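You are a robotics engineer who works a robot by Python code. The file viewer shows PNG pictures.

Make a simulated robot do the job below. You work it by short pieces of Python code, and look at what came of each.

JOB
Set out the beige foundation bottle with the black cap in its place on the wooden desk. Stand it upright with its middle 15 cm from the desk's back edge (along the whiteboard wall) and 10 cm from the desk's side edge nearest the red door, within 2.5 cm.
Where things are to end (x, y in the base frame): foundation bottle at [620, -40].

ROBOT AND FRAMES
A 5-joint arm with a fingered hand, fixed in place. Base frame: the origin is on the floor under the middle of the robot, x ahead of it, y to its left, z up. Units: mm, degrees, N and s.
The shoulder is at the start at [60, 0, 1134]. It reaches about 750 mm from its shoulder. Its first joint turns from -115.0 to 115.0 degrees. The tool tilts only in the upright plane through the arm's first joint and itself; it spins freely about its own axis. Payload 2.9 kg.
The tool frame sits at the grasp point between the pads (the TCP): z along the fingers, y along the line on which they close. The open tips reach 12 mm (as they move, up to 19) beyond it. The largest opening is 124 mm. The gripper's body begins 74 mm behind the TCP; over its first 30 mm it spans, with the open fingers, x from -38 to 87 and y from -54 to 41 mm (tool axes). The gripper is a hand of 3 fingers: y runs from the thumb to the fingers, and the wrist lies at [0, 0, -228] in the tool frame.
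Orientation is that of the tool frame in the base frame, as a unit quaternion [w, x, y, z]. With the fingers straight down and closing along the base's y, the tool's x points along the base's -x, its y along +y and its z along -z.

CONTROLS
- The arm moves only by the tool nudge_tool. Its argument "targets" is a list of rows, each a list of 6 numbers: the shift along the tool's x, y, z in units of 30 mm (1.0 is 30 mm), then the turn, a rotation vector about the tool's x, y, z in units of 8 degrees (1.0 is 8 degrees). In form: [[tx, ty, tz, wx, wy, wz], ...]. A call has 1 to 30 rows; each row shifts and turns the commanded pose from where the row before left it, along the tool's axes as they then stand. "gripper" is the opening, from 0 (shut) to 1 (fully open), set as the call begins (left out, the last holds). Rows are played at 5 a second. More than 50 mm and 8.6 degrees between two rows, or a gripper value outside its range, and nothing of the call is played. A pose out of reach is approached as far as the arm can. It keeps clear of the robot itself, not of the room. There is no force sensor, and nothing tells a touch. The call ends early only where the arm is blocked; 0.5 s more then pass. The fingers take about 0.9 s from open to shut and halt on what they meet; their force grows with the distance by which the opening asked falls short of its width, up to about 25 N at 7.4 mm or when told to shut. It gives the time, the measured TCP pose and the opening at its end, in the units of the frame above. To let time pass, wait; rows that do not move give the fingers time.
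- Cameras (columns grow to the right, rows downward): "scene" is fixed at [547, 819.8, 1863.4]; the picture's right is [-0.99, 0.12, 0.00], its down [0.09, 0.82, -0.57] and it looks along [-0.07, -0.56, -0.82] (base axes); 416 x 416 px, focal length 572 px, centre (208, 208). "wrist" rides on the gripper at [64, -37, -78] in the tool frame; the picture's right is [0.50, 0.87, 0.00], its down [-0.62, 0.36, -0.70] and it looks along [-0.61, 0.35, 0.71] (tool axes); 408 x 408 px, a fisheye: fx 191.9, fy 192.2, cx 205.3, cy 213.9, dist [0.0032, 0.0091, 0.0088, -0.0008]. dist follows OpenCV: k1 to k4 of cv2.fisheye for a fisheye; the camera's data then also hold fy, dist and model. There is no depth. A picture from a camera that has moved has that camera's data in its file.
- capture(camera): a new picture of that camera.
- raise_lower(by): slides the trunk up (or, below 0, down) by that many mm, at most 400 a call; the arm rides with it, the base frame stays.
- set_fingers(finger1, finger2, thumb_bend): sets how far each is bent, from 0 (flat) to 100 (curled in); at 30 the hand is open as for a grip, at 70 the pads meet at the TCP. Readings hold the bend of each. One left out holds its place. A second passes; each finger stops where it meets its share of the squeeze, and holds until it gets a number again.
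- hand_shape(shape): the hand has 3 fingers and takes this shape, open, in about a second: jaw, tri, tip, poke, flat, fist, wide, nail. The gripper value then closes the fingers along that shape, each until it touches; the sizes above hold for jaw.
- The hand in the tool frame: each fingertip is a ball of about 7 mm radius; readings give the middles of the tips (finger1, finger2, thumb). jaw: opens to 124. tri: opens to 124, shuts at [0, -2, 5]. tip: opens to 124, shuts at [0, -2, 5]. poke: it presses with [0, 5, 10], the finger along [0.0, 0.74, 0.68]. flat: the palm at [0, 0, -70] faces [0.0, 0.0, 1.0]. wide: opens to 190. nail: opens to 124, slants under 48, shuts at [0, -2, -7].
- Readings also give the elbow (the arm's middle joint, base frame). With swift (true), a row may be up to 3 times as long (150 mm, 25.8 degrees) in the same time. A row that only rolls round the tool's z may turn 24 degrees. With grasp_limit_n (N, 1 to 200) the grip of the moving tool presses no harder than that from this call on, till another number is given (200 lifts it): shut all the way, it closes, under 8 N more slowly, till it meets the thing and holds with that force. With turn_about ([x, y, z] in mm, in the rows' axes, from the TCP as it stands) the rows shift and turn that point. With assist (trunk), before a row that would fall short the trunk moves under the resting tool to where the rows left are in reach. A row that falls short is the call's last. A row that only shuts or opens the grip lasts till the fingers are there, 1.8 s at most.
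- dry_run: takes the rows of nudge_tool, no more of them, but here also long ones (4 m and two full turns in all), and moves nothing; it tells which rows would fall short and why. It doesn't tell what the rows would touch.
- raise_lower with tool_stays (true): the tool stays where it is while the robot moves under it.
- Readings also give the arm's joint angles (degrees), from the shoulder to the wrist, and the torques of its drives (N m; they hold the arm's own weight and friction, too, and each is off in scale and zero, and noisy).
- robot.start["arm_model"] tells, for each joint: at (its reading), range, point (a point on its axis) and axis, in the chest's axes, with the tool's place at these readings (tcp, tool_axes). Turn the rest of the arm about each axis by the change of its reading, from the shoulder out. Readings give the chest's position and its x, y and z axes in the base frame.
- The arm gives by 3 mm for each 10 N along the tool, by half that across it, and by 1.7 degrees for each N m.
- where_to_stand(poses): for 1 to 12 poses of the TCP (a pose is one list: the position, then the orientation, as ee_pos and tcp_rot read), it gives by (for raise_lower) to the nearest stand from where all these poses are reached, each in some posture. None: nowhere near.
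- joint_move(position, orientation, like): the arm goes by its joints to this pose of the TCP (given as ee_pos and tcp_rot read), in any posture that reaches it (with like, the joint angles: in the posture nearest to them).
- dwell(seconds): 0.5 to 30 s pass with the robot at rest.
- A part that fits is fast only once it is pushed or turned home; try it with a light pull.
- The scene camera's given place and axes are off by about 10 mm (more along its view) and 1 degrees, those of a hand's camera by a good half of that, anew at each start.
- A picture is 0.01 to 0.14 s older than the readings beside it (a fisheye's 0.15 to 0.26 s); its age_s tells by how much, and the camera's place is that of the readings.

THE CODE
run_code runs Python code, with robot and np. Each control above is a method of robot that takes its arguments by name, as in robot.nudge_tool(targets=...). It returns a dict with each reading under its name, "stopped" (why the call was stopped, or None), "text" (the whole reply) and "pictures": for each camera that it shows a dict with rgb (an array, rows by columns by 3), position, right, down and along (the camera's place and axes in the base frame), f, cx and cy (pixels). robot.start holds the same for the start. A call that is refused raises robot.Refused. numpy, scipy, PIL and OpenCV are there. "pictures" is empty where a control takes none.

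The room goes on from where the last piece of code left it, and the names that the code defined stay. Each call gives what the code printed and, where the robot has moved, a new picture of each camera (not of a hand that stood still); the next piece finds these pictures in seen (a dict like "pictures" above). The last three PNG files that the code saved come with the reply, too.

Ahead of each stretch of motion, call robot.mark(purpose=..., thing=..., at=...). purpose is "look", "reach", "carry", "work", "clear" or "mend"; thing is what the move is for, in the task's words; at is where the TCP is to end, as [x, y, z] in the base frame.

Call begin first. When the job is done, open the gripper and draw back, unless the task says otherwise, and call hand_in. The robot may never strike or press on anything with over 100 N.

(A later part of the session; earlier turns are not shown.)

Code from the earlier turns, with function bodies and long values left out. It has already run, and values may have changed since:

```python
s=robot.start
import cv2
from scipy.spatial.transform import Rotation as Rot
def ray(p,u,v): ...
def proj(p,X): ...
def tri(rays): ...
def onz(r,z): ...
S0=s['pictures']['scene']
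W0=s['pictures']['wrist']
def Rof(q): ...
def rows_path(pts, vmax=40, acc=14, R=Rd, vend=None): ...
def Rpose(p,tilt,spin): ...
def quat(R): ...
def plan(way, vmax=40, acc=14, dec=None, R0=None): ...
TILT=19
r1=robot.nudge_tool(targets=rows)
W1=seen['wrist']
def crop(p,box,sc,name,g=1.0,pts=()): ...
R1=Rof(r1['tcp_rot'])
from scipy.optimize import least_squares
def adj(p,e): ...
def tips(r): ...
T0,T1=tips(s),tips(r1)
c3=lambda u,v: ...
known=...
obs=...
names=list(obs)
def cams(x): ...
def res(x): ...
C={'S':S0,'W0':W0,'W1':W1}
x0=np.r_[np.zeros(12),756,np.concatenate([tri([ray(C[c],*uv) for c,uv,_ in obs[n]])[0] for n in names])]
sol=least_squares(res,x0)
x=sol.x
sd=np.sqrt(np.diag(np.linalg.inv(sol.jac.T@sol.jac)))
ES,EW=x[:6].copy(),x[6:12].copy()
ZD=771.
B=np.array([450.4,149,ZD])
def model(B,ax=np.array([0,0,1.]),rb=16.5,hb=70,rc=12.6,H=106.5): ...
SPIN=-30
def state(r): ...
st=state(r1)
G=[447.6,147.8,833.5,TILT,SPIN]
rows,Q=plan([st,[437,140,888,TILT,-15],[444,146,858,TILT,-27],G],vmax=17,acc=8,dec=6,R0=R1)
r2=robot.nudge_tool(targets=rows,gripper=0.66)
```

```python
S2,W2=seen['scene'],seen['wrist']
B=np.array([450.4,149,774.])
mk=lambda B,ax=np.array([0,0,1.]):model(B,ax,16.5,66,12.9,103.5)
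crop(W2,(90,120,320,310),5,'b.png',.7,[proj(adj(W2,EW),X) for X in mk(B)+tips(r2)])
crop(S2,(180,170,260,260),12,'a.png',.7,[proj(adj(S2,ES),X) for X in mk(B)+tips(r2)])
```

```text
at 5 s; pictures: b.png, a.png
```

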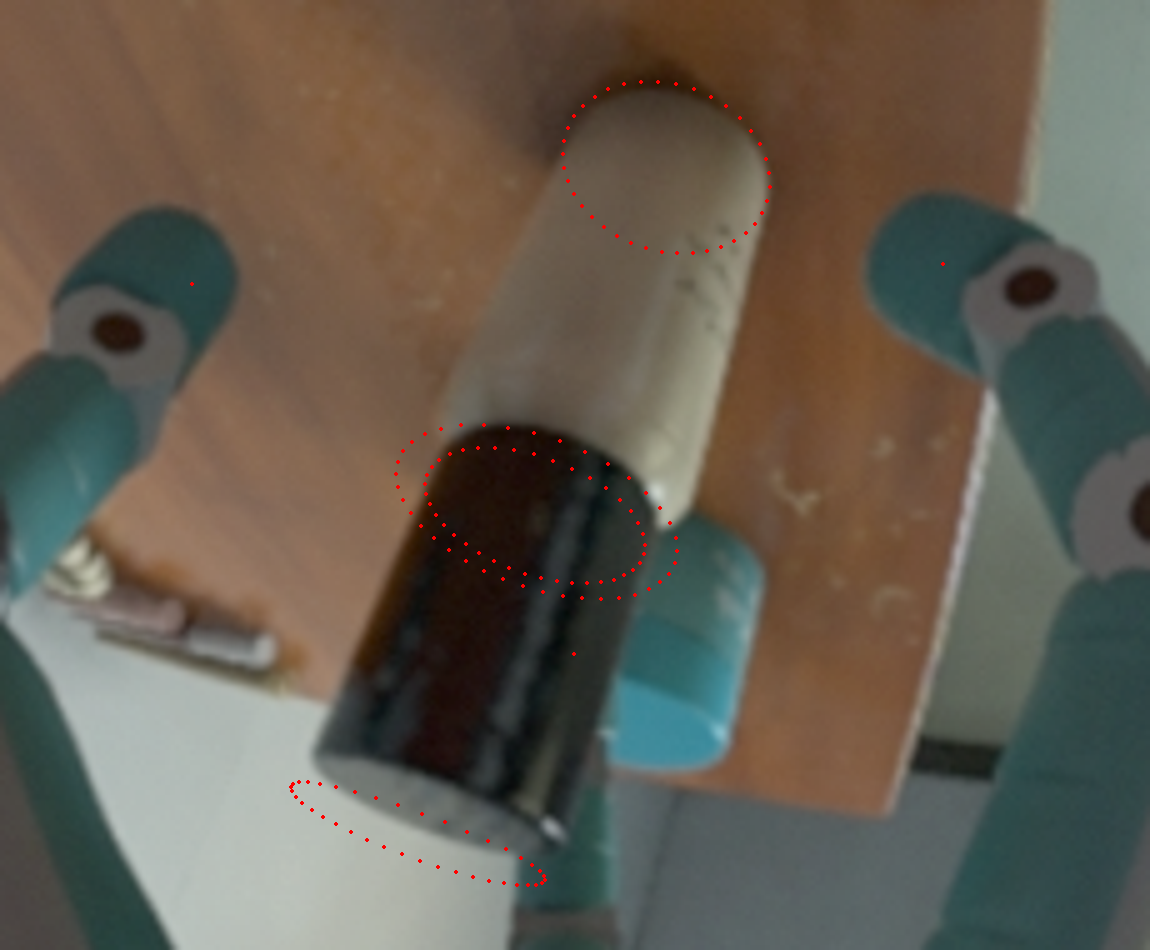

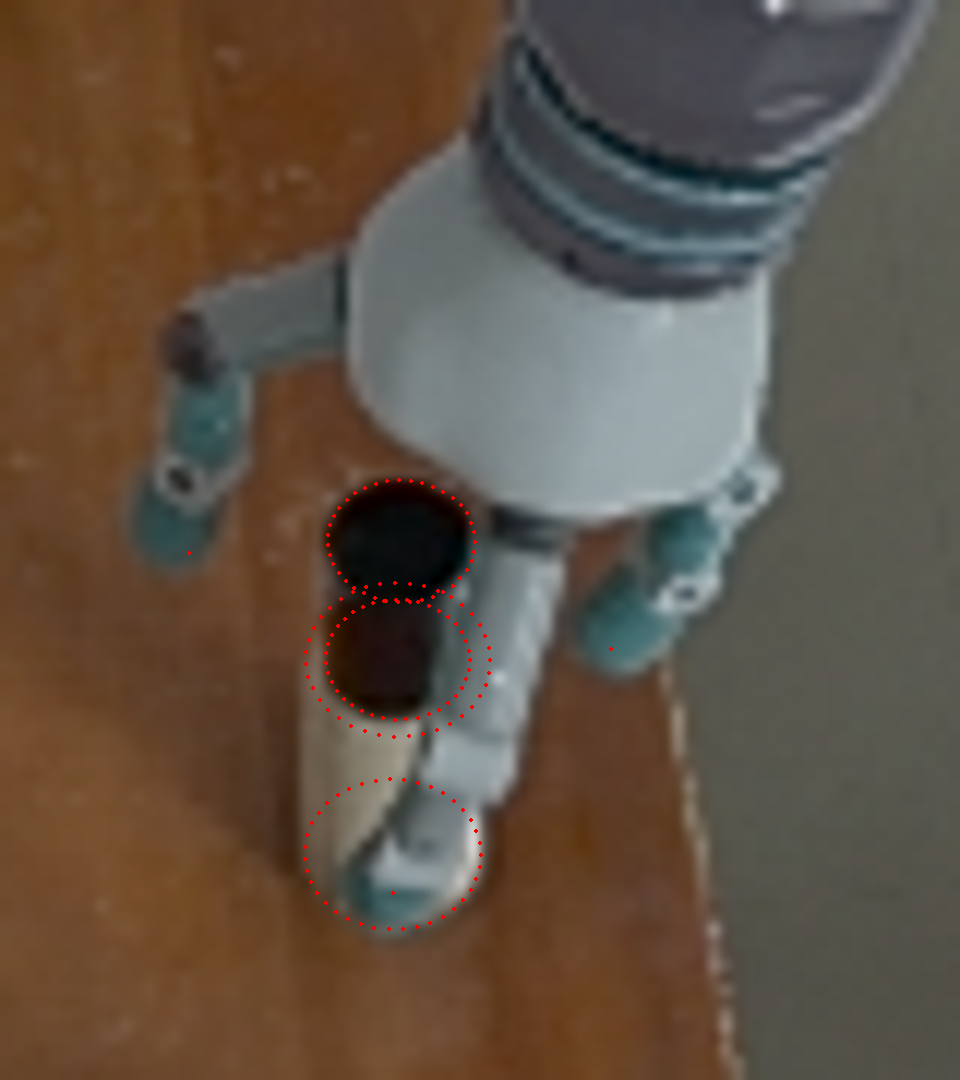

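```python
robot.mark(purpose="reach",thing="foundation bottle",at=[448.9,147.4,827])
R2=Rof(r2['tcp_rot'])
robot.nudge_tool(targets=[list(R2.T@np.array([0,0,-5.])/30)+[0,0,0]],gripper=0.45)
r3=robot.nudge_tool(targets=[[0]*6],gripper=0.0,grasp_limit_n=12)
print(r3['text']); print(state(r3)); print(np.round(tips(r3),1))
```

```text
t: 7.2
ee_pos: [448.3, 145.9, 827.5]
tcp_rot: [0.164, -0.424, 0.891, -0.015]
width: 28.9
shape: jaw
bend: [61.0, 60.0, 61.0]
fingertips: [[17.3, 10.6, 4.6], [-18.9, 10.4, 5.4], [0.0, -19.3, 4.5]]
joint angles: [-20.5, 58.2, 0.0, 111.6, 0.0, -8.8, -120.4]
joint torques: [-0.85, -9.84, 0.02, -1.47, 0.0, -0.17, -0.15]
elbow: [309.4, 91.2, 1261.4]
joints allow a turn about the tool's z of: [290.0, -50.0]
trunk travel left (down, up): [-675.0, 315.0]
chest position: [1.1, 2.6, 1134.5]
chest axes: [[1.0, 0.0, -0.0009], [0.0, 1.0, -0.0018], [0.0009, 0.0018, 1.0]]
[np.float64(448.3), np.float64(145.9), np.float64(827.5), np.float64(18.950381072909327), np.float64(-30.323545883093722)]
[[431.6 140.1 816.6]
 [453.2 167.5 825.9]
 [464.1 134.  826.4]]
at 7 s; pictures: scene, wrist
```

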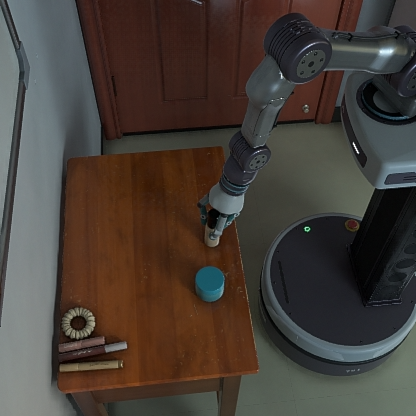

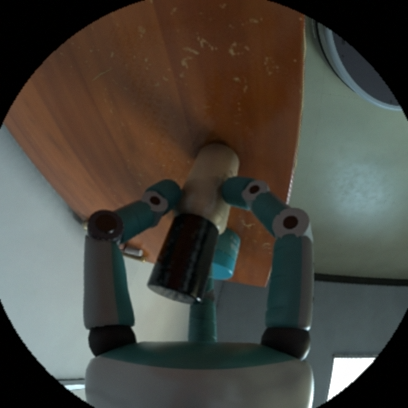

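```python
S3,W3=seen['scene'],seen['wrist']
crop(W3,(110,120,290,320),5,'b.png',.7,[proj(adj(W3,EW),X) for X in mk(B)+tips(r3)])
crop(S3,(180,170,260,260),12,'a.png',.7,[proj(adj(S3,ES),X) for X in mk(B)+tips(r3)])
```

```text
at 7 s; pictures: b.png, a.png
```

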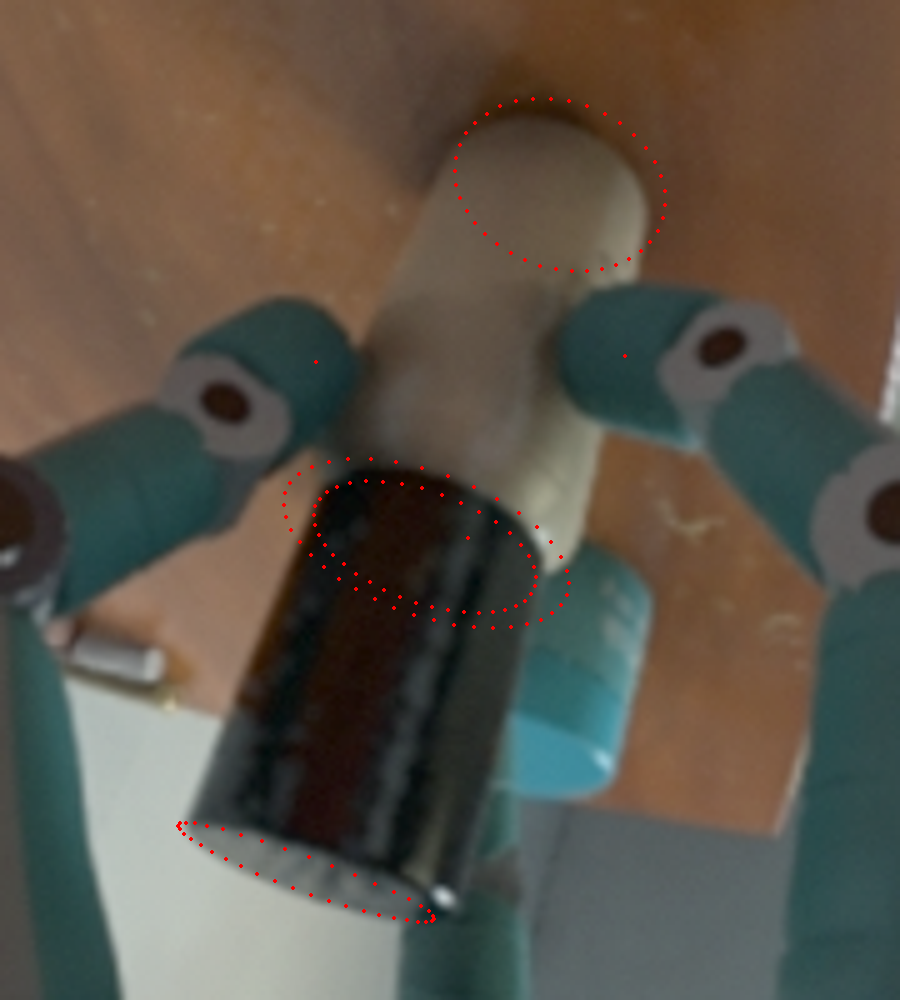

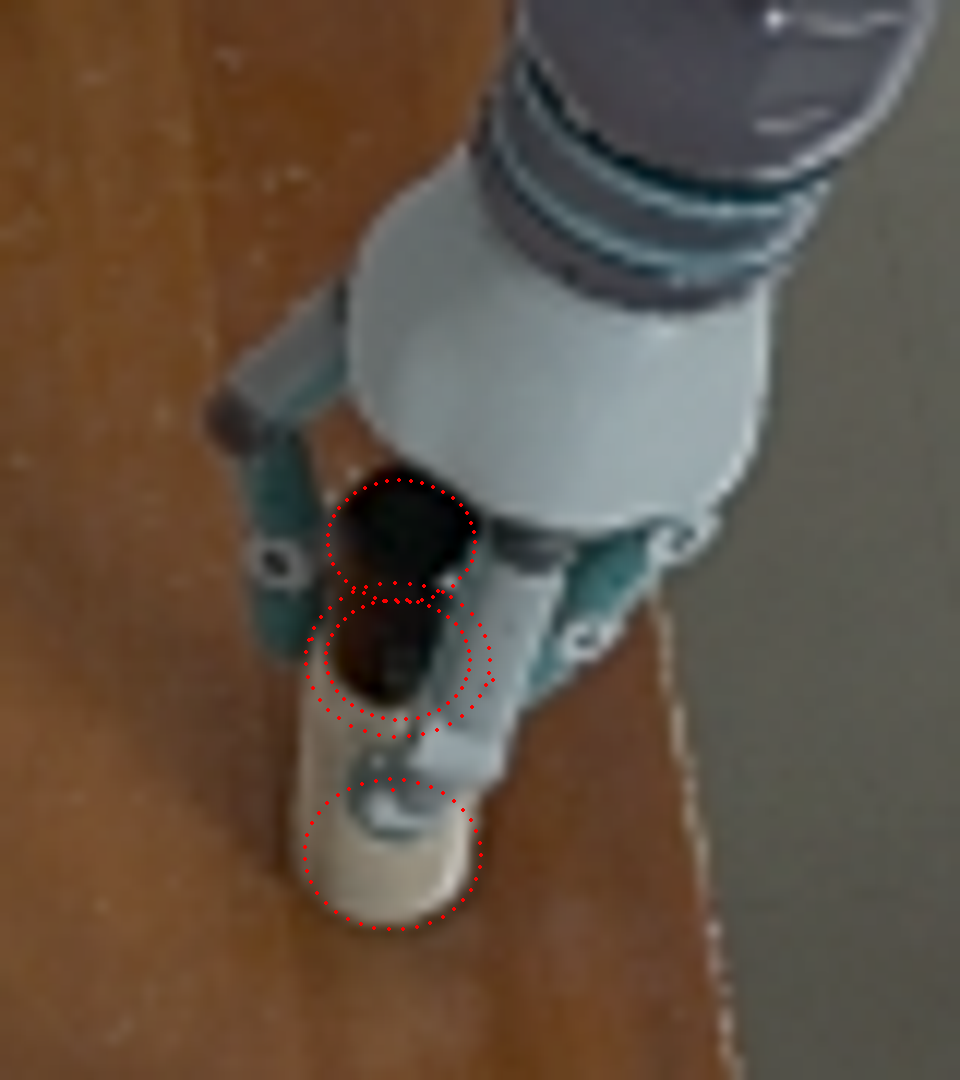

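```python
from scipy.interpolate import CubicSpline
def bez(ctrl,n=60):
    from math import comb
    c=np.array(ctrl,float);k=len(c)-1;t=np.linspace(0,1,n)[:,None]
    return sum(comb(k,i)*t**i*(1-t)**(k-i)*c[i] for i in range(k+1))
st=state(r3);R3=Rof(r3['tcp_rot'])
tl,sp=st[3],st[4]
E=[617.5,-40,842,tl,sp]
way=bez([st,[st[0],st[1],885,tl,sp],[st[0]+15,st[1]-15,885,tl,sp],[602,-24,885,tl,sp],[E[0],E[1],880,tl,sp],E])
rows,Q=plan(way,vmax=32,acc=8,dec=7,R0=R3)
print(Q[:,:3].round()); d=robot.dry_run(targets=rows); print(d['text'])
assert 'every row is in reach' in d['text']
robot.mark(purpose="carry",thing="foundation bottle",at=[617.5,-40,827])
r4=robot.nudge_tool(targets=rows)
print(r4['text']); print(state(r4)); print(np.round(tips(r4),1))
```

```text
[[448. 146. 828.]
 [448. 146. 835.]
 [451. 144. 850.]
 [461. 132. 867.]
 [481. 110. 876.]
 [501.  88. 879.]
 [522.  65. 881.]
 [543.  42. 881.]
 [563.  19. 880.]
 [584.  -3. 877.]
 [602. -23. 871.]
 [614. -36. 861.]
 [617. -40. 849.]
 [618. -40. 842.]]
every row is in reach
fingertips at the last pose, as now bent (base frame): [[601.0, -39.0, 831.0], [632.0, -22.0, 841.0], [628.0, -57.0, 840.0]]
t: 10.4
ee_pos: [618.8, -39.3, 841.9]
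tcp_rot: [0.159, -0.223, 0.96, -0.051]
width: 28.5
shape: jaw
bend: [62.0, 60.0, 62.0]
fingertips: [[17.1, 10.1, 3.7], [-18.9, 10.4, 5.4], [0.0, -19.3, 4.5]]
joint angles: [4.1, 74.4, 0.0, 56.5, 0.0, 29.9, -120.3]
joint torques: [-0.03, -13.27, -0.19, -2.65, 0.04, -0.33, -0.18]
elbow: [351.3, -20.5, 1181.1]
joints allow a turn about the tool's z of: [290.0, -50.0]
trunk travel left (down, up): [-675.0, 315.0]
chest position: [1.7, 0.7, 1132.7]
chest axes: [[1.0, 0.0, -0.0015], [0.0, 1.0, -0.001], [0.0015, 0.001, 1.0]]
[np.float64(618.8), np.float64(-39.3), np.float64(841.9), np.float64(19.23210118424248), np.float64(-30.215714563491037)]
[[601.3 -38.  831.9]
 [632.3 -21.7 840.4]
 [628.2 -56.7 840.9]]
at 10 s; pictures: scene, wrist
```

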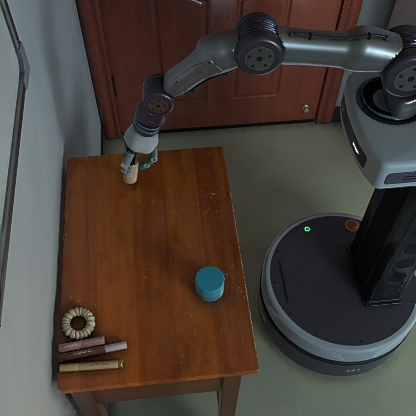

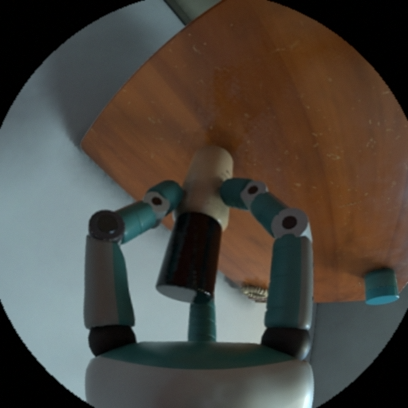

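```python
S4,W4=seen['scene'],seen['wrist'];R4=Rof(r4['tcp_rot'])
B4=np.array(r4['ee_pos'])+R4@R3.T@(B-np.array(r3['ee_pos']))
print(B4)
crop(W4,(110,120,290,320),5,'b.png',.7,[proj(adj(W4,EW),X) for X in mk(B4)+tips(r4)])
crop(S4,(105,130,165,200),15,'a.png',.7,[proj(adj(S4,ES),X) for X in mk(B4)+tips(r4)])
crop(W4,(0,0,408,408),3,'c.png',.7,[proj(adj(W4,EW),X) for X in [[770,y,773] for y in range(-140,450,20)]+[[xx,-140,773] for xx in range(390,770,20)]])
```

```text
[622.26259265 -37.44216114 788.41328308]
at 10 s; pictures: b.png, a.png, c.png
```

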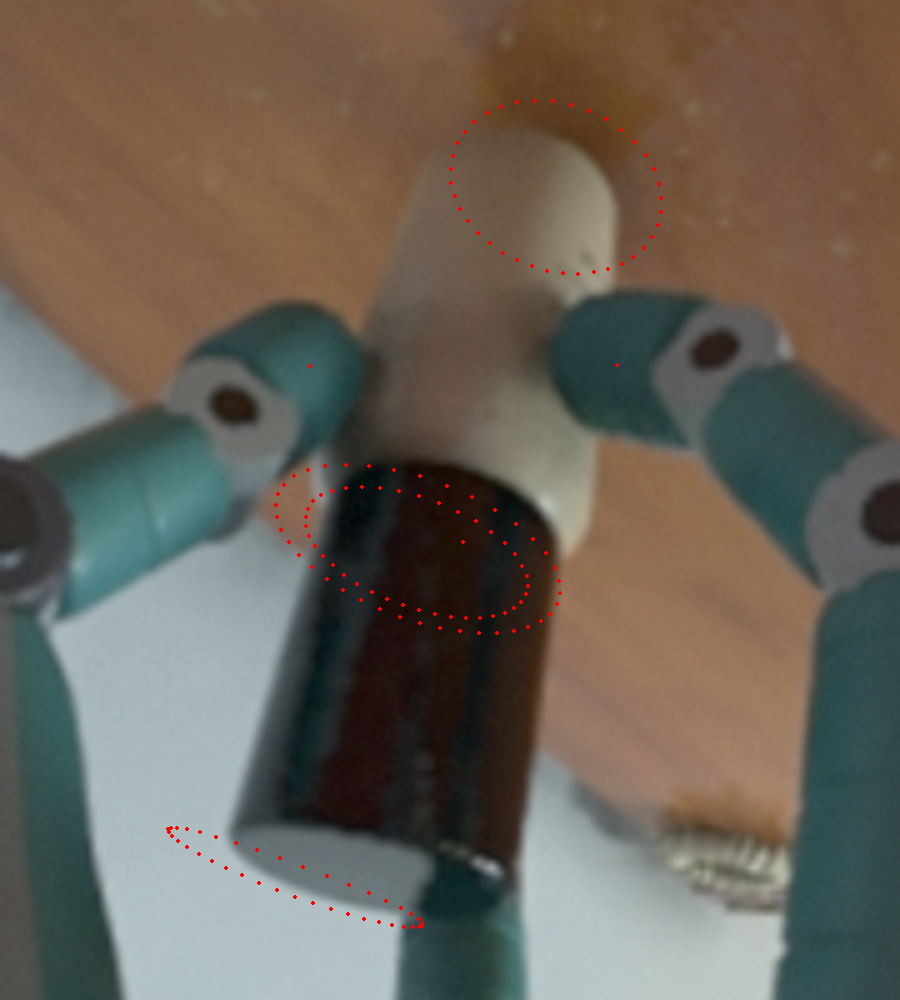

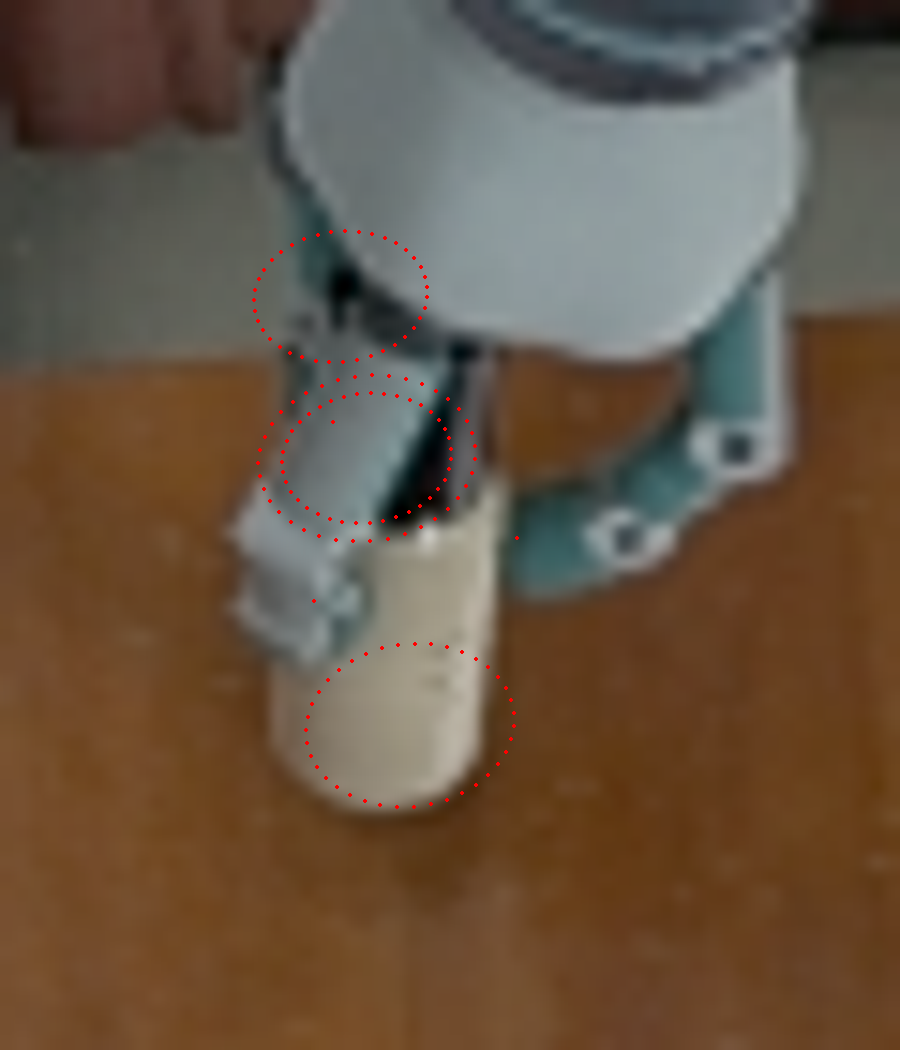

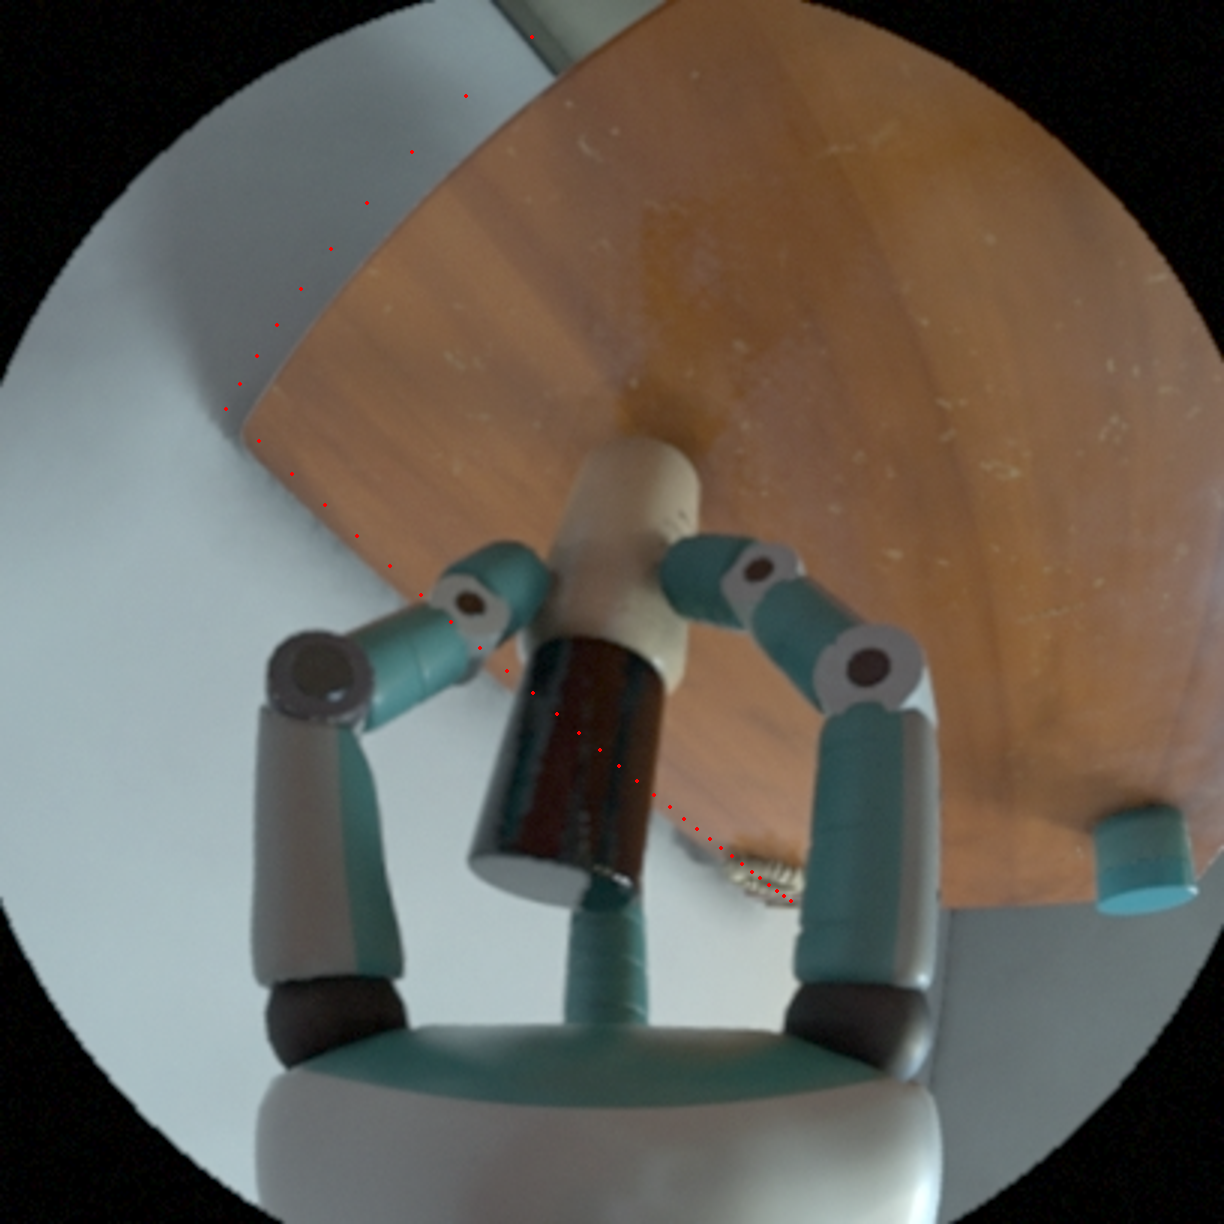

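```python
crop(W4,(145,135,245,315),7,'a.png',.6)
crop(W2,(145,125,255,300),7,'b.png',.6)
crop(S4,(55,135,235,200),7,'c.png',.7)
```

```text
at 10 s; pictures: a.png, b.png, c.png
```

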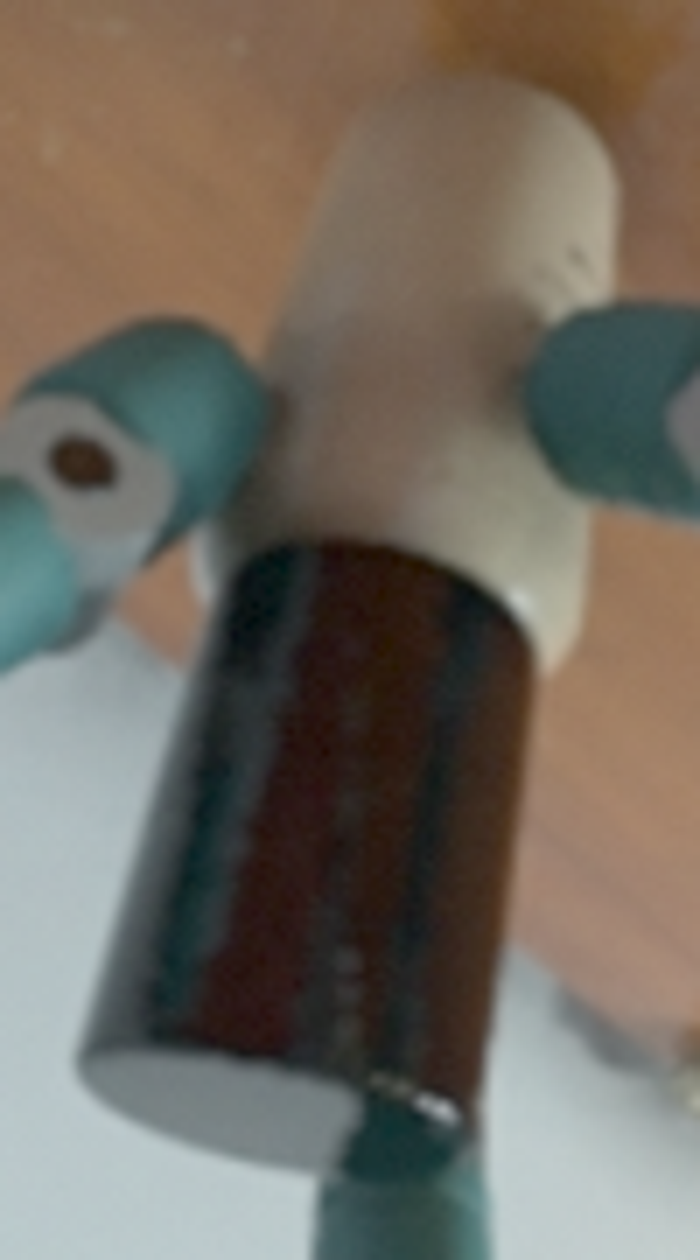

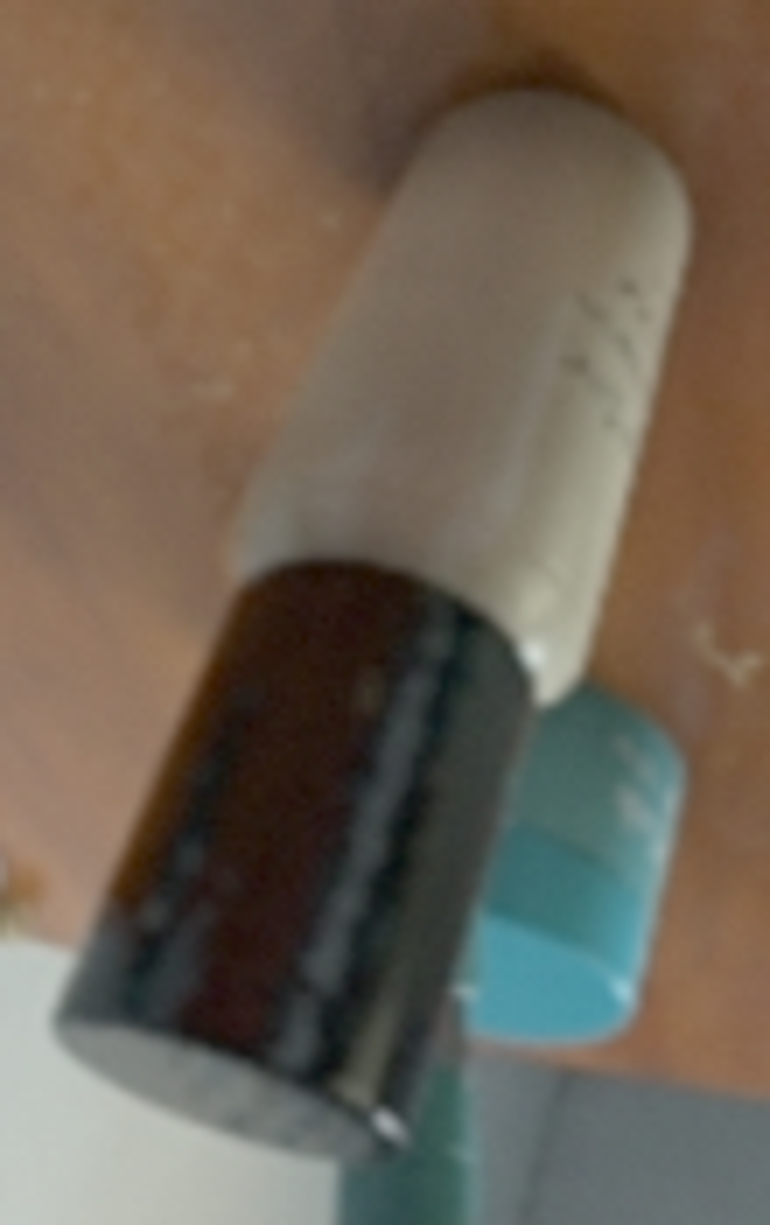

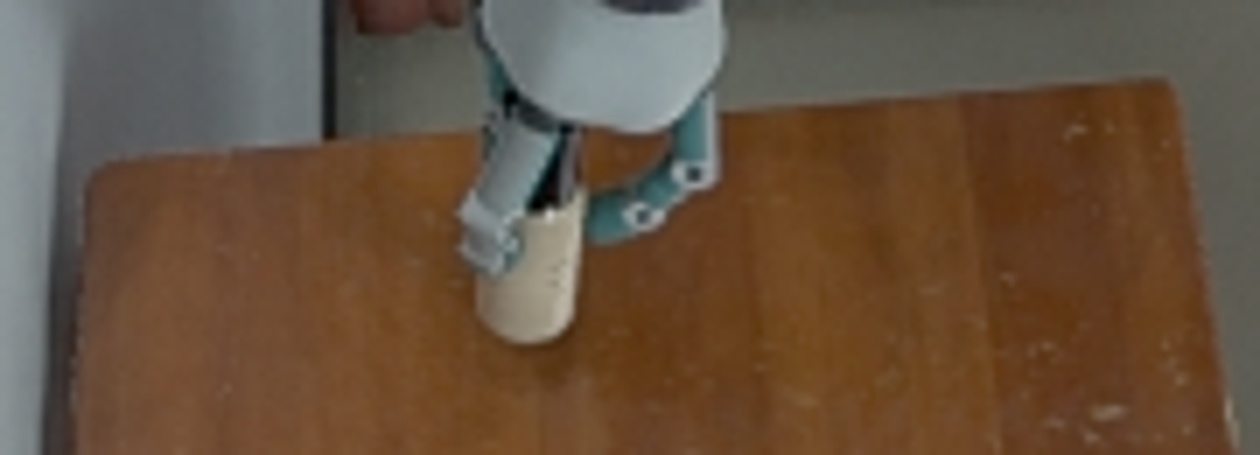

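```python
def px(box,sc,L): return [(box[0]+a/sc-.5,box[1]+b/sc-.5) for a,b in L]
O2=dict(cap=px((145,125),7,[(236,600),(162,770),(90,945),(530,720),(487,870),(450,990)]),
 body=px((145,125),7,[(395,190),(320,360),(255,485),(688,260),(648,420),(598,620)]),
 top=px((145,125),7,[(56,1030),(130,1098),(250,1150),(340,1163),(150,1028),(270,1072)]),
 neck=px((145,125),7,[(270,572),(340,560),(430,585),(505,635)]),
 base=px((145,125),7,[(470,103),(530,88),(600,105),(665,160)]))
O4=dict(cap=px((145,135),7,[(185,690),(135,865),(88,1025),(535,700),(515,880),(488,1050)]),
 body=px((145,135),7,[(330,180),(280,320),(200,530),(617,220),(612,280),(590,540)]),
 top=px((145,135),7,[(78,1068),(140,1122),(250,1163),(330,1177),(190,1047),(300,1065)]),
 neck=px((145,135),7,[(270,550),(340,540),(430,557),(505,602)]),
 base=px((145,135),7,[(400,88),(470,73),(540,90),(592,138)]))
O1=dict(cap=px((170,100),9,[(222,570),(170,780),(470,620),(445,820)]),
 body=px((170,100),9,[(285,230),(235,450),(552,250),(525,510)]),
 top=px((170,100),9,[(152,855),(220,935),(330,955),(425,915),(250,793)]),
 neck=px((170,100),9,[(270,497),(340,482),(430,515)]),
 base=px((170,100),9,[(360,133),(440,125),(520,165)]))
def cyl_res(cam,O,Bp,ax,dim):
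    rb,hb,rc,H=dim; out=[]
    u=np.cross(ax,[1,0,0]);u/=np.linalg.norm(u);v=np.cross(ax,u)
    a=np.linspace(0,2*np.pi,720)[:,None]; circ=np.cos(a)*u+np.sin(a)*v
    for k,r in(('cap',rc),('body',rb)):
        for uv in O.get(k,[]):
            o,d=ray(cam,*uv); n=np.cross(d,ax);n/=np.linalg.norm(n); out.append(abs((Bp-o)@n)-r)
    for k,h,r in(('top',H,rc-.3),('neck',hb,rc),('base',1.5,rb-.7)):
        for uv in O.get(k,[]):
            o,d=ray(cam,*uv); c=Bp+ax*h; X=o+d*((c-o)@ax)/(d@ax); e=X-c; ne=e/np.linalg.norm(e)
            t=np.cross(ax,ne); n=np.cross(t,d); n/=np.linalg.norm(n)
            out.append((np.linalg.norm(e)-r)*abs(n@ne))
    return out
up=np.array([0,0,1.])
def f(y):
    ew=y[7:13]
    return np.r_[np.array(cyl_res(adj(W2,ew),O2,y[:3],up,y[3:7]))/.3,np.array(cyl_res(adj(W1,ew),O1,y[:3],up,y[3:7]))/.6,(ew-EW)/np.array([1,1,1,.3,.3,.3]),(y[:3]-B)/np.array([1.5,1.5,3])]
so=least_squares(f,np.r_[B,16.5,66,12.9,103.5,EW],diff_step=None); y=so.x; print(y.round(2),2*so.cost,len(so.fun))
DIM=y[3:7];EW2=y[7:13];B2=y[:3]
def axof(a,b): v=np.array([np.tan(np.radians(a)),np.tan(np.radians(b)),1]); return v/np.linalg.norm(v)
def fit(W,O,B0):
    so=least_squares(lambda z:np.array(cyl_res(adj(W,EW2),O,z[:3],axof(*z[3:]),DIM))/.3,np.r_[B0,0,0])
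    print('fit',so.x.round(1),np.sqrt(np.diag(np.linalg.inv(so.jac.T@so.jac))).round(1),2*so.cost); return so.x
fit(W2,O2,B2); z4=fit(W4,O4,B4)
mk2=lambda z:model(z[:3],axof(*z[3:]),*DIM)
crop(S4,(105,130,165,200),15,'a.png',.7,[proj(adj(S4,ES),X) for X in mk2(z4)])
for ew in (EW,EW2):
  for zd in (771,B2[2]):
    print(zd,[onz(ray(adj(W4,ew),*c3(*uv)),zd)[:2].round().tolist() for uv in [(670,2),(560,75),(400,225),(280,370),(250,455),(385,592),(505,688),(665,812)]])
print([onz(ray(adj(S4,ES),*uv),B2[2])[:2].round().tolist() for uv in px((55,135),7,[(130,157),(400,135),(760,108),(1140,79),(84,220),(74,440)])])
```

```text
[ 4.5052e+02  1.4683e+02  7.7256e+02  1.5690e+01  6.4930e+01  1.2700e+01
  1.0470e+02  1.0100e+00 -2.1200e+00 -2.7600e+00  2.2000e-01 -4.0000e-01
  7.4000e-01] 369.8682128886331 54
fit [ 4.507e+02  1.470e+02  7.730e+02 -5.000e-01 -9.000e-01] [0.2 0.2 0.2 0.2 0.3] 324.13805679718627
fit [ 6.310e+02 -3.860e+01  7.857e+02 -8.600e+00  5.000e-01] [0.2 0.2 0.2 0.2 0.2] 38.54785555075496
771 [[564.0, -129.0], [591.0, -130.0], [648.0, -129.0], [728.0, -130.0], [787.0, -120.0], [794.0, -28.0], [788.0, 55.0], [783.0, 214.0]]
772.5566465174775 [[564.0, -129.0], [591.0, -130.0], [647.0, -129.0], [726.0, -130.0], [784.0, -120.0], [792.0, -29.0], [785.0, 53.0], [780.0, 210.0]]
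771 [[564.0, -131.0], [591.0, -132.0], [648.0, -132.0], [727.0, -132.0], [784.0, -122.0], [790.0, -32.0], [783.0, 48.0], [776.0, 200.0]]
772.5566465174775 [[564.0, -131.0], [591.0, -132.0], [647.0, -131.0], [725.0, -132.0], [782.0, -122.0], [788.0, -33.0], [780.0, 47.0], [773.0, 196.0]]
[[766.0, -131.0], [671.0, -132.0], [542.0, -131.0], [405.0, -131.0], [782.0, -104.0], [782.0, -8.0]]
at 10 s; pictures: a.png
```

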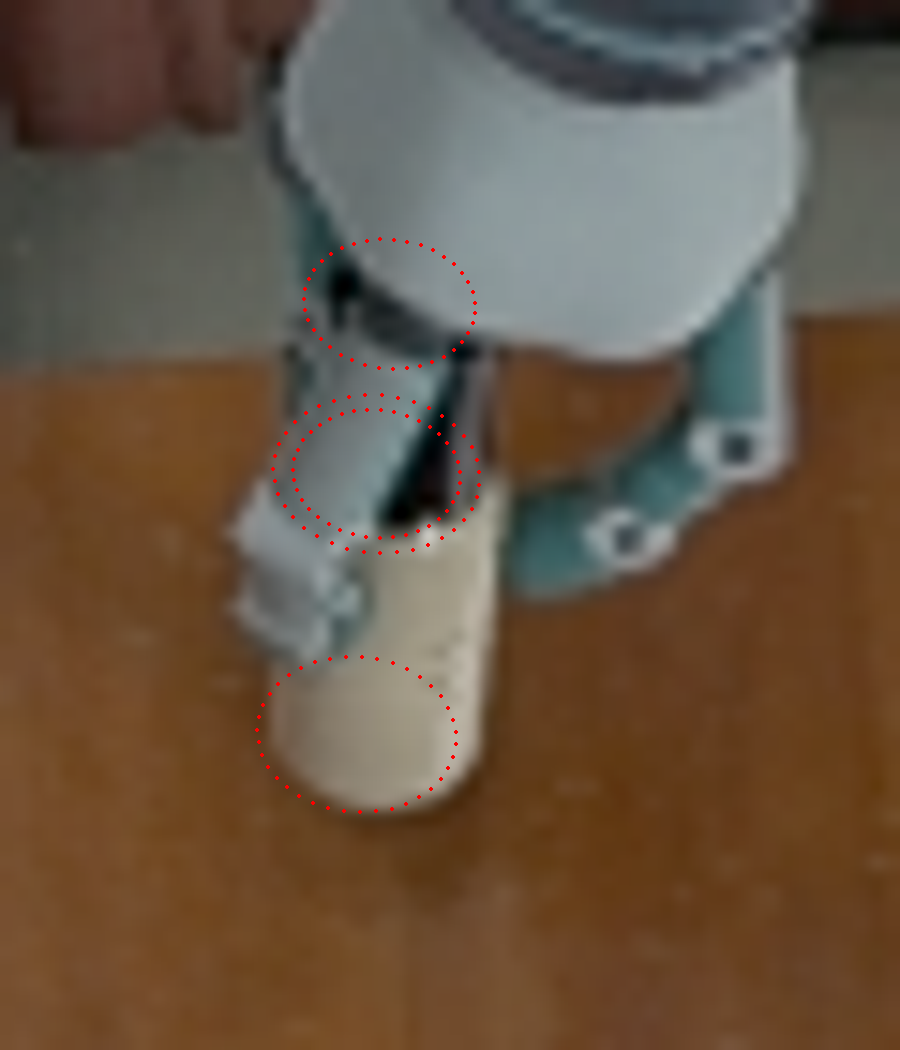

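```python
p4=np.array(r4['ee_pos']);st=state(r4)
bt=R4.T@(z4[:3]-p4); at=R4.T@axof(z4[3]+.3,z4[4]+.5)
for tl in (11,12,13,14,15):
    p=p4.copy()
    for i in range(5):
        R=Rpose(p,tl,st[4]); a=R@at; lean=np.arccos(a[2])
        p=np.array([622,-38,772.8+15*np.sin(lean)-1.0])-R@bt
    rows,Q=plan([st,list(p)+[tl,st[4]]],vmax=4,acc=3,dec=2,R0=R4)
    print(tl,p.round(1),np.degrees(lean).round(1),len(rows),robot.dry_run(targets=rows)['text'])
```

```text
11 [618.  -39.5 829.2] 0.3 4 every row is in reach
fingertips at the last pose, as now bent (base frame): [[599.0, -39.0, 822.0], [630.0, -22.0, 827.0], [627.0, -57.0, 826.0]]
12 [617.  -39.5 829.3] 1.2 4 every row is in reach
fingertips at the last pose, as now bent (base frame): [[598.0, -39.0, 821.0], [629.0, -22.0, 827.0], [626.0, -57.0, 826.0]]
13 [616.  -39.4 829.5] 2.2 4 every row is in reach
fingertips at the last pose, as now bent (base frame): [[597.0, -39.0, 821.0], [628.0, -22.0, 827.0], [625.0, -57.0, 827.0]]
14 [615.  -39.3 829.7] 3.2 4 every row is in reach
fingertips at the last pose, as now bent (base frame): [[596.0, -38.0, 821.0], [628.0, -21.0, 828.0], [624.0, -57.0, 827.0]]
15 [614.  -39.2 829.8] 4.2 5 every row is in reach
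fingertips at the last pose, as now bent (base frame): [[596.0, -38.0, 821.0], [627.0, -22.0, 828.0], [623.0, -57.0, 828.0]]
at 10 s; pictures: scene, wrist
```

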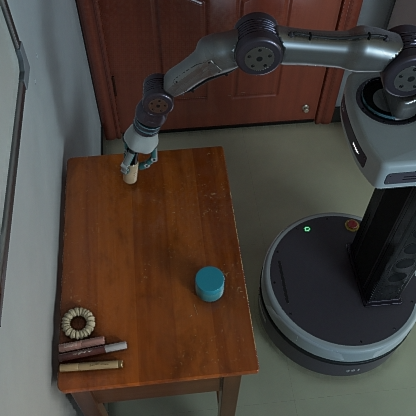

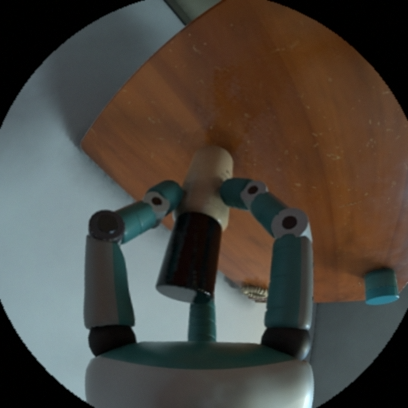

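```python
E=[616.5,-39.3,828.8,12.5,st[4]]
rows,Q=plan([st,[616.7,-39.3,833,12.8,st[4]],E],vmax=2.6,acc=2,dec=1.5,R0=R4)
print(Q.round(1)); d=robot.dry_run(targets=rows); assert 'every row is in reach' in d['text']
robot.mark(purpose="carry",thing="foundation bottle",at=E[:3])
r5=robot.nudge_tool(targets=rows)
print(r5['text']); print(state(r5))
```

```text
[[618.8 -39.3 841.9  19.2 -30.2]
 [618.4 -39.3 840.   17.9 -30.2]
 [617.8 -39.3 837.6  16.1 -30.2]
 [617.2 -39.3 835.2  14.4 -30.2]
 [616.7 -39.3 832.7  12.8 -30.2]
 [616.6 -39.3 830.2  12.6 -30.2]
 [616.5 -39.3 828.8  12.5 -30.2]]
t: 12.3
ee_pos: [617.1, -40.0, 828.8]
tcp_rot: [0.104, -0.225, 0.968, -0.034]
width: 29.0
shape: jaw
bend: [62.0, 60.0, 61.0]
fingertips: [[17.1, 10.1, 3.7], [-18.9, 10.4, 5.4], [-0.6, -19.1, 4.6]]
joint angles: [4.1, 82.6, 0.0, 38.1, 0.0, 46.7, -120.3]
joint torques: [-0.26, -13.31, -0.25, -2.89, 0.06, -0.22, -0.16]
elbow: [358.4, -22.2, 1139.8]
joints allow a turn about the tool's z of: [290.0, -50.0]
trunk travel left (down, up): [-675.0, 315.0]
chest position: [1.7, 0.7, 1132.7]
chest axes: [[1.0, 0.0, -0.0015], [0.0, 1.0, -0.0009], [0.0015, 0.0009, 1.0]]
[np.float64(617.1), np.float64(-40.0), np.float64(828.8), np.float64(12.565767491504682), np.float64(-30.299222591838035)]
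at 12 s; pictures: scene, wrist
```

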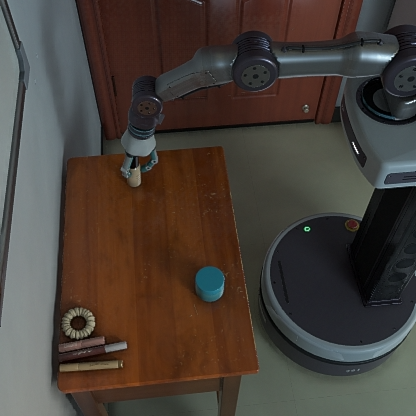

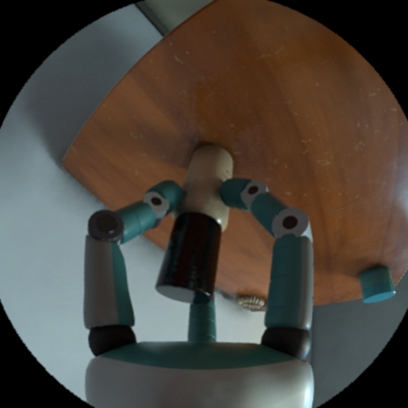

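```python
S5,W5=seen['scene'],seen['wrist'];R5=Rof(r5['tcp_rot']);p5=np.array(r5['ee_pos'])
b5=p5+R5@bt; a5=R5@R4.T@axof(*z4[3:]); print(b5,np.degrees(a5[:2]))
crop(W5,(145,135,245,315),7,'a.png',.6)
crop(W5,(145,135,245,315),7,'b.png',.6,[proj(adj(W5,EW2),X) for X in model(b5,a5,*DIM)])
crop(S5,(105,130,165,200),15,'c.png',.7)
# desk height under the hand, from texture matches between the last two wrist pictures
g4,g5=[cv2.cvtColor(w['rgb'],cv2.COLOR_RGB2GRAY).astype(np.float32) for w in (W4,W5)]
from scipy.ndimage import map_coordinates,gaussian_filter
hp=lambda g:gaussian_filter(g,.8)-gaussian_filter(g,4)
h4,h5=hp(g4),hp(g5)
c4,c5=adj(W4,EW2),adj(W5,EW2)
grid=[(a,b) for a in np.arange(575,700,1.5) for b in np.arange(-120,-62,1.5)]
for zd in range(764,782,2):
    u4=np.array([proj(c4,[a,b,zd]) for a,b in grid]);u5=np.array([proj(c5,[a,b,zd]) for a,b in grid])
    print(zd,np.corrcoef(map_coordinates(h4,u4.T[::-1],order=1),map_coordinates(h5,u5.T[::-1],order=1))[0,1].round(3))
```

```text
[622.66951341 -38.79472826 771.6093952 ] [-1.99528773  0.06645099]
764 0.668
766 0.669
768 0.679
770 0.677
772 0.68
774 0.685
776 0.689
778 0.701
780 0.702
at 12 s; pictures: a.png, b.png, c.png
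```

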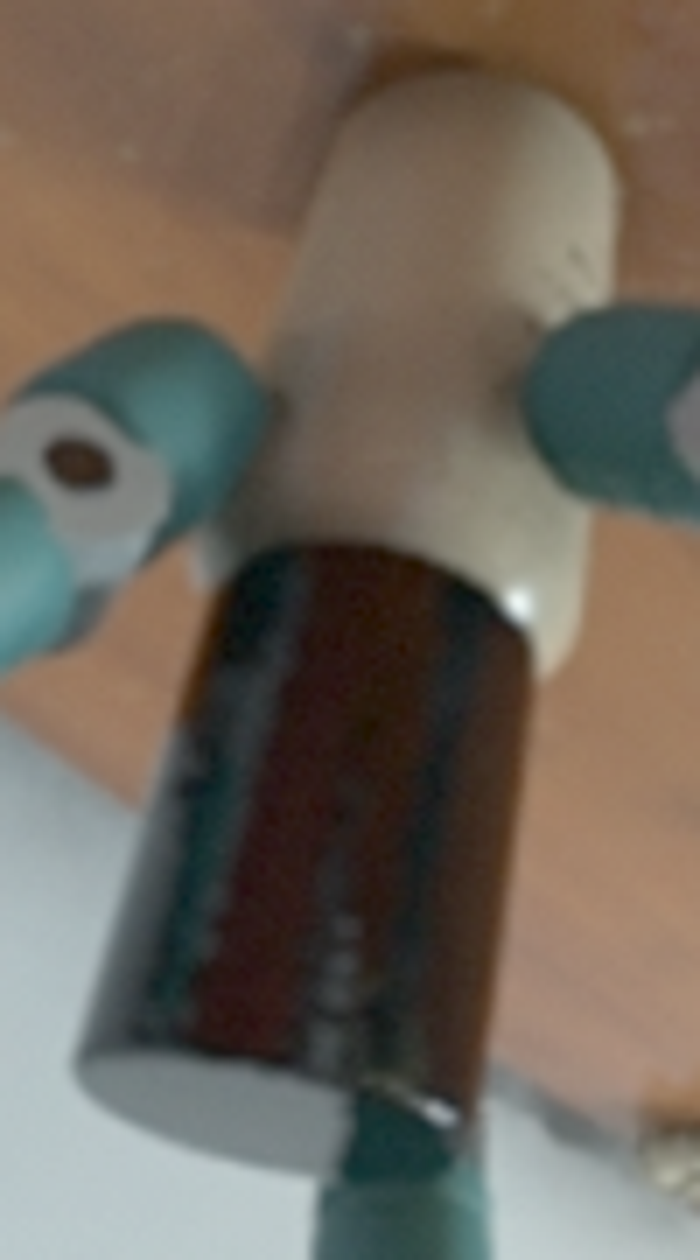

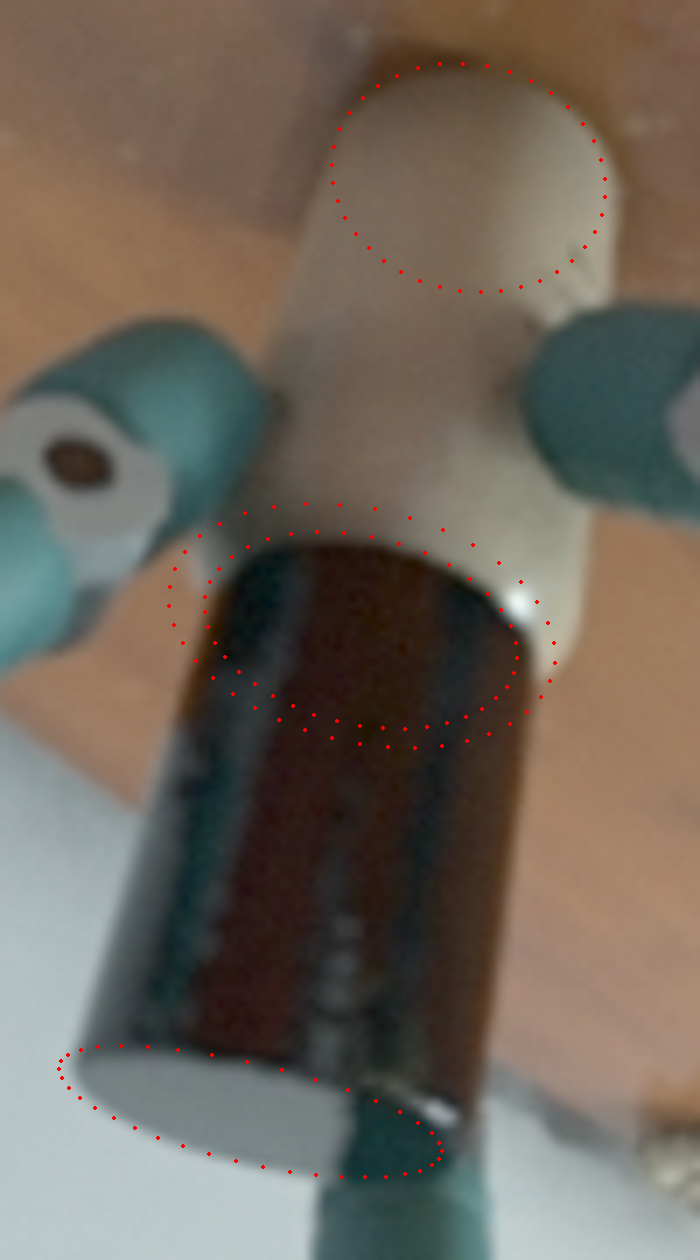

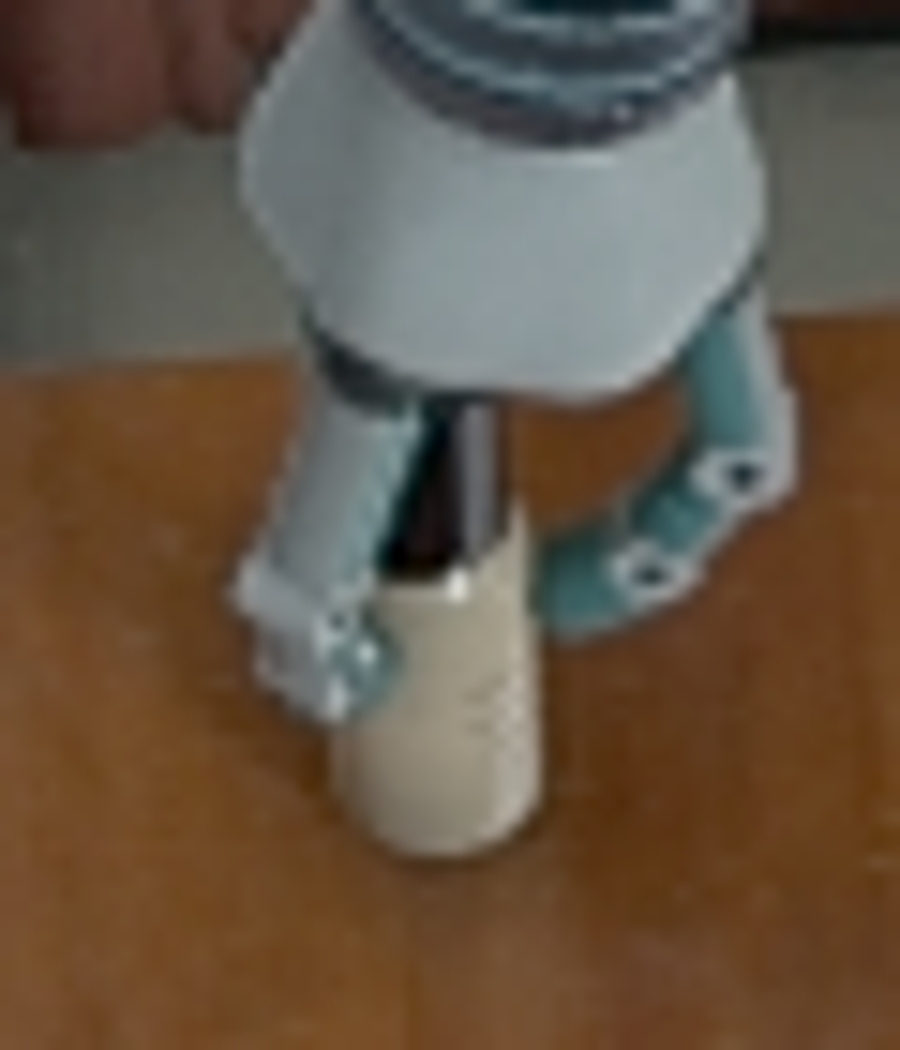

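```python
st=state(r5)
E=[560,-36,950,16,st[4]]
way=bez([st,[617,-40,890,13,st[4]],[617,-40,930,14,st[4]],[600,-39,945,15,st[4]],E])
rows,Q=plan(way,vmax=28,acc=8,dec=10,R0=R5)
print(Q.round(1)); d=robot.dry_run(targets=rows); assert 'every row is in reach' in d['text']
robot.mark(purpose="clear",thing="foundation bottle",at=E[:3])
r6=robot.nudge_tool(targets=[[0]*6],gripper=0.72)
print(r6['width'],r6['fingertips'])
assert r6['width']>75
r7=robot.nudge_tool(targets=rows)
print(r7['text'])
```

```text
[[617.1 -40.  828.8  12.6 -30.3]
 [617.1 -40.  836.3  12.6 -30.3]
 [617.  -40.  851.4  12.8 -30.3]
 [616.5 -40.  874.   13.1 -30.3]
 [614.  -39.8 900.2  13.5 -30.3]
 [606.1 -39.3 925.3  14.3 -30.3]
 [587.2 -38.  942.9  15.2 -30.3]
 [569.3 -36.7 948.5  15.8 -30.3]
 [560.  -36.  950.   16.  -30.3]]
87.6 [[44.4, 25.3, 5.3], [-44.5, 26.1, 4.5], [-0.4, -50.9, 5.4]]
t: 16.1
ee_pos: [557.2, -38.1, 951.6]
tcp_rot: [0.132, -0.224, 0.965, -0.043]
width: 87.7
shape: jaw
bend: [41.0, 41.0, 42.0]
fingertips: [[44.4, 25.3, 5.3], [-44.5, 26.1, 4.5], [-0.4, -50.9, 5.4]]
joint angles: [4.4, 50.1, 0.0, 81.8, 0.0, 32.2, -120.6]
joint torques: [-0.79, -10.29, -0.26, -2.69, 0.06, -0.09, -0.13]
elbow: [305.3, -17.5, 1294.7]
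joints allow a turn about the tool's z of: [290.0, -50.0]
trunk travel left (down, up): [-675.0, 315.0]
chest position: [1.2, 0.7, 1132.7]
chest axes: [[1.0, 0.0, -0.0011], [0.0, 1.0, -0.0009], [0.0011, 0.0009, 1.0]]
at 16 s; pictures: scene, wrist
```

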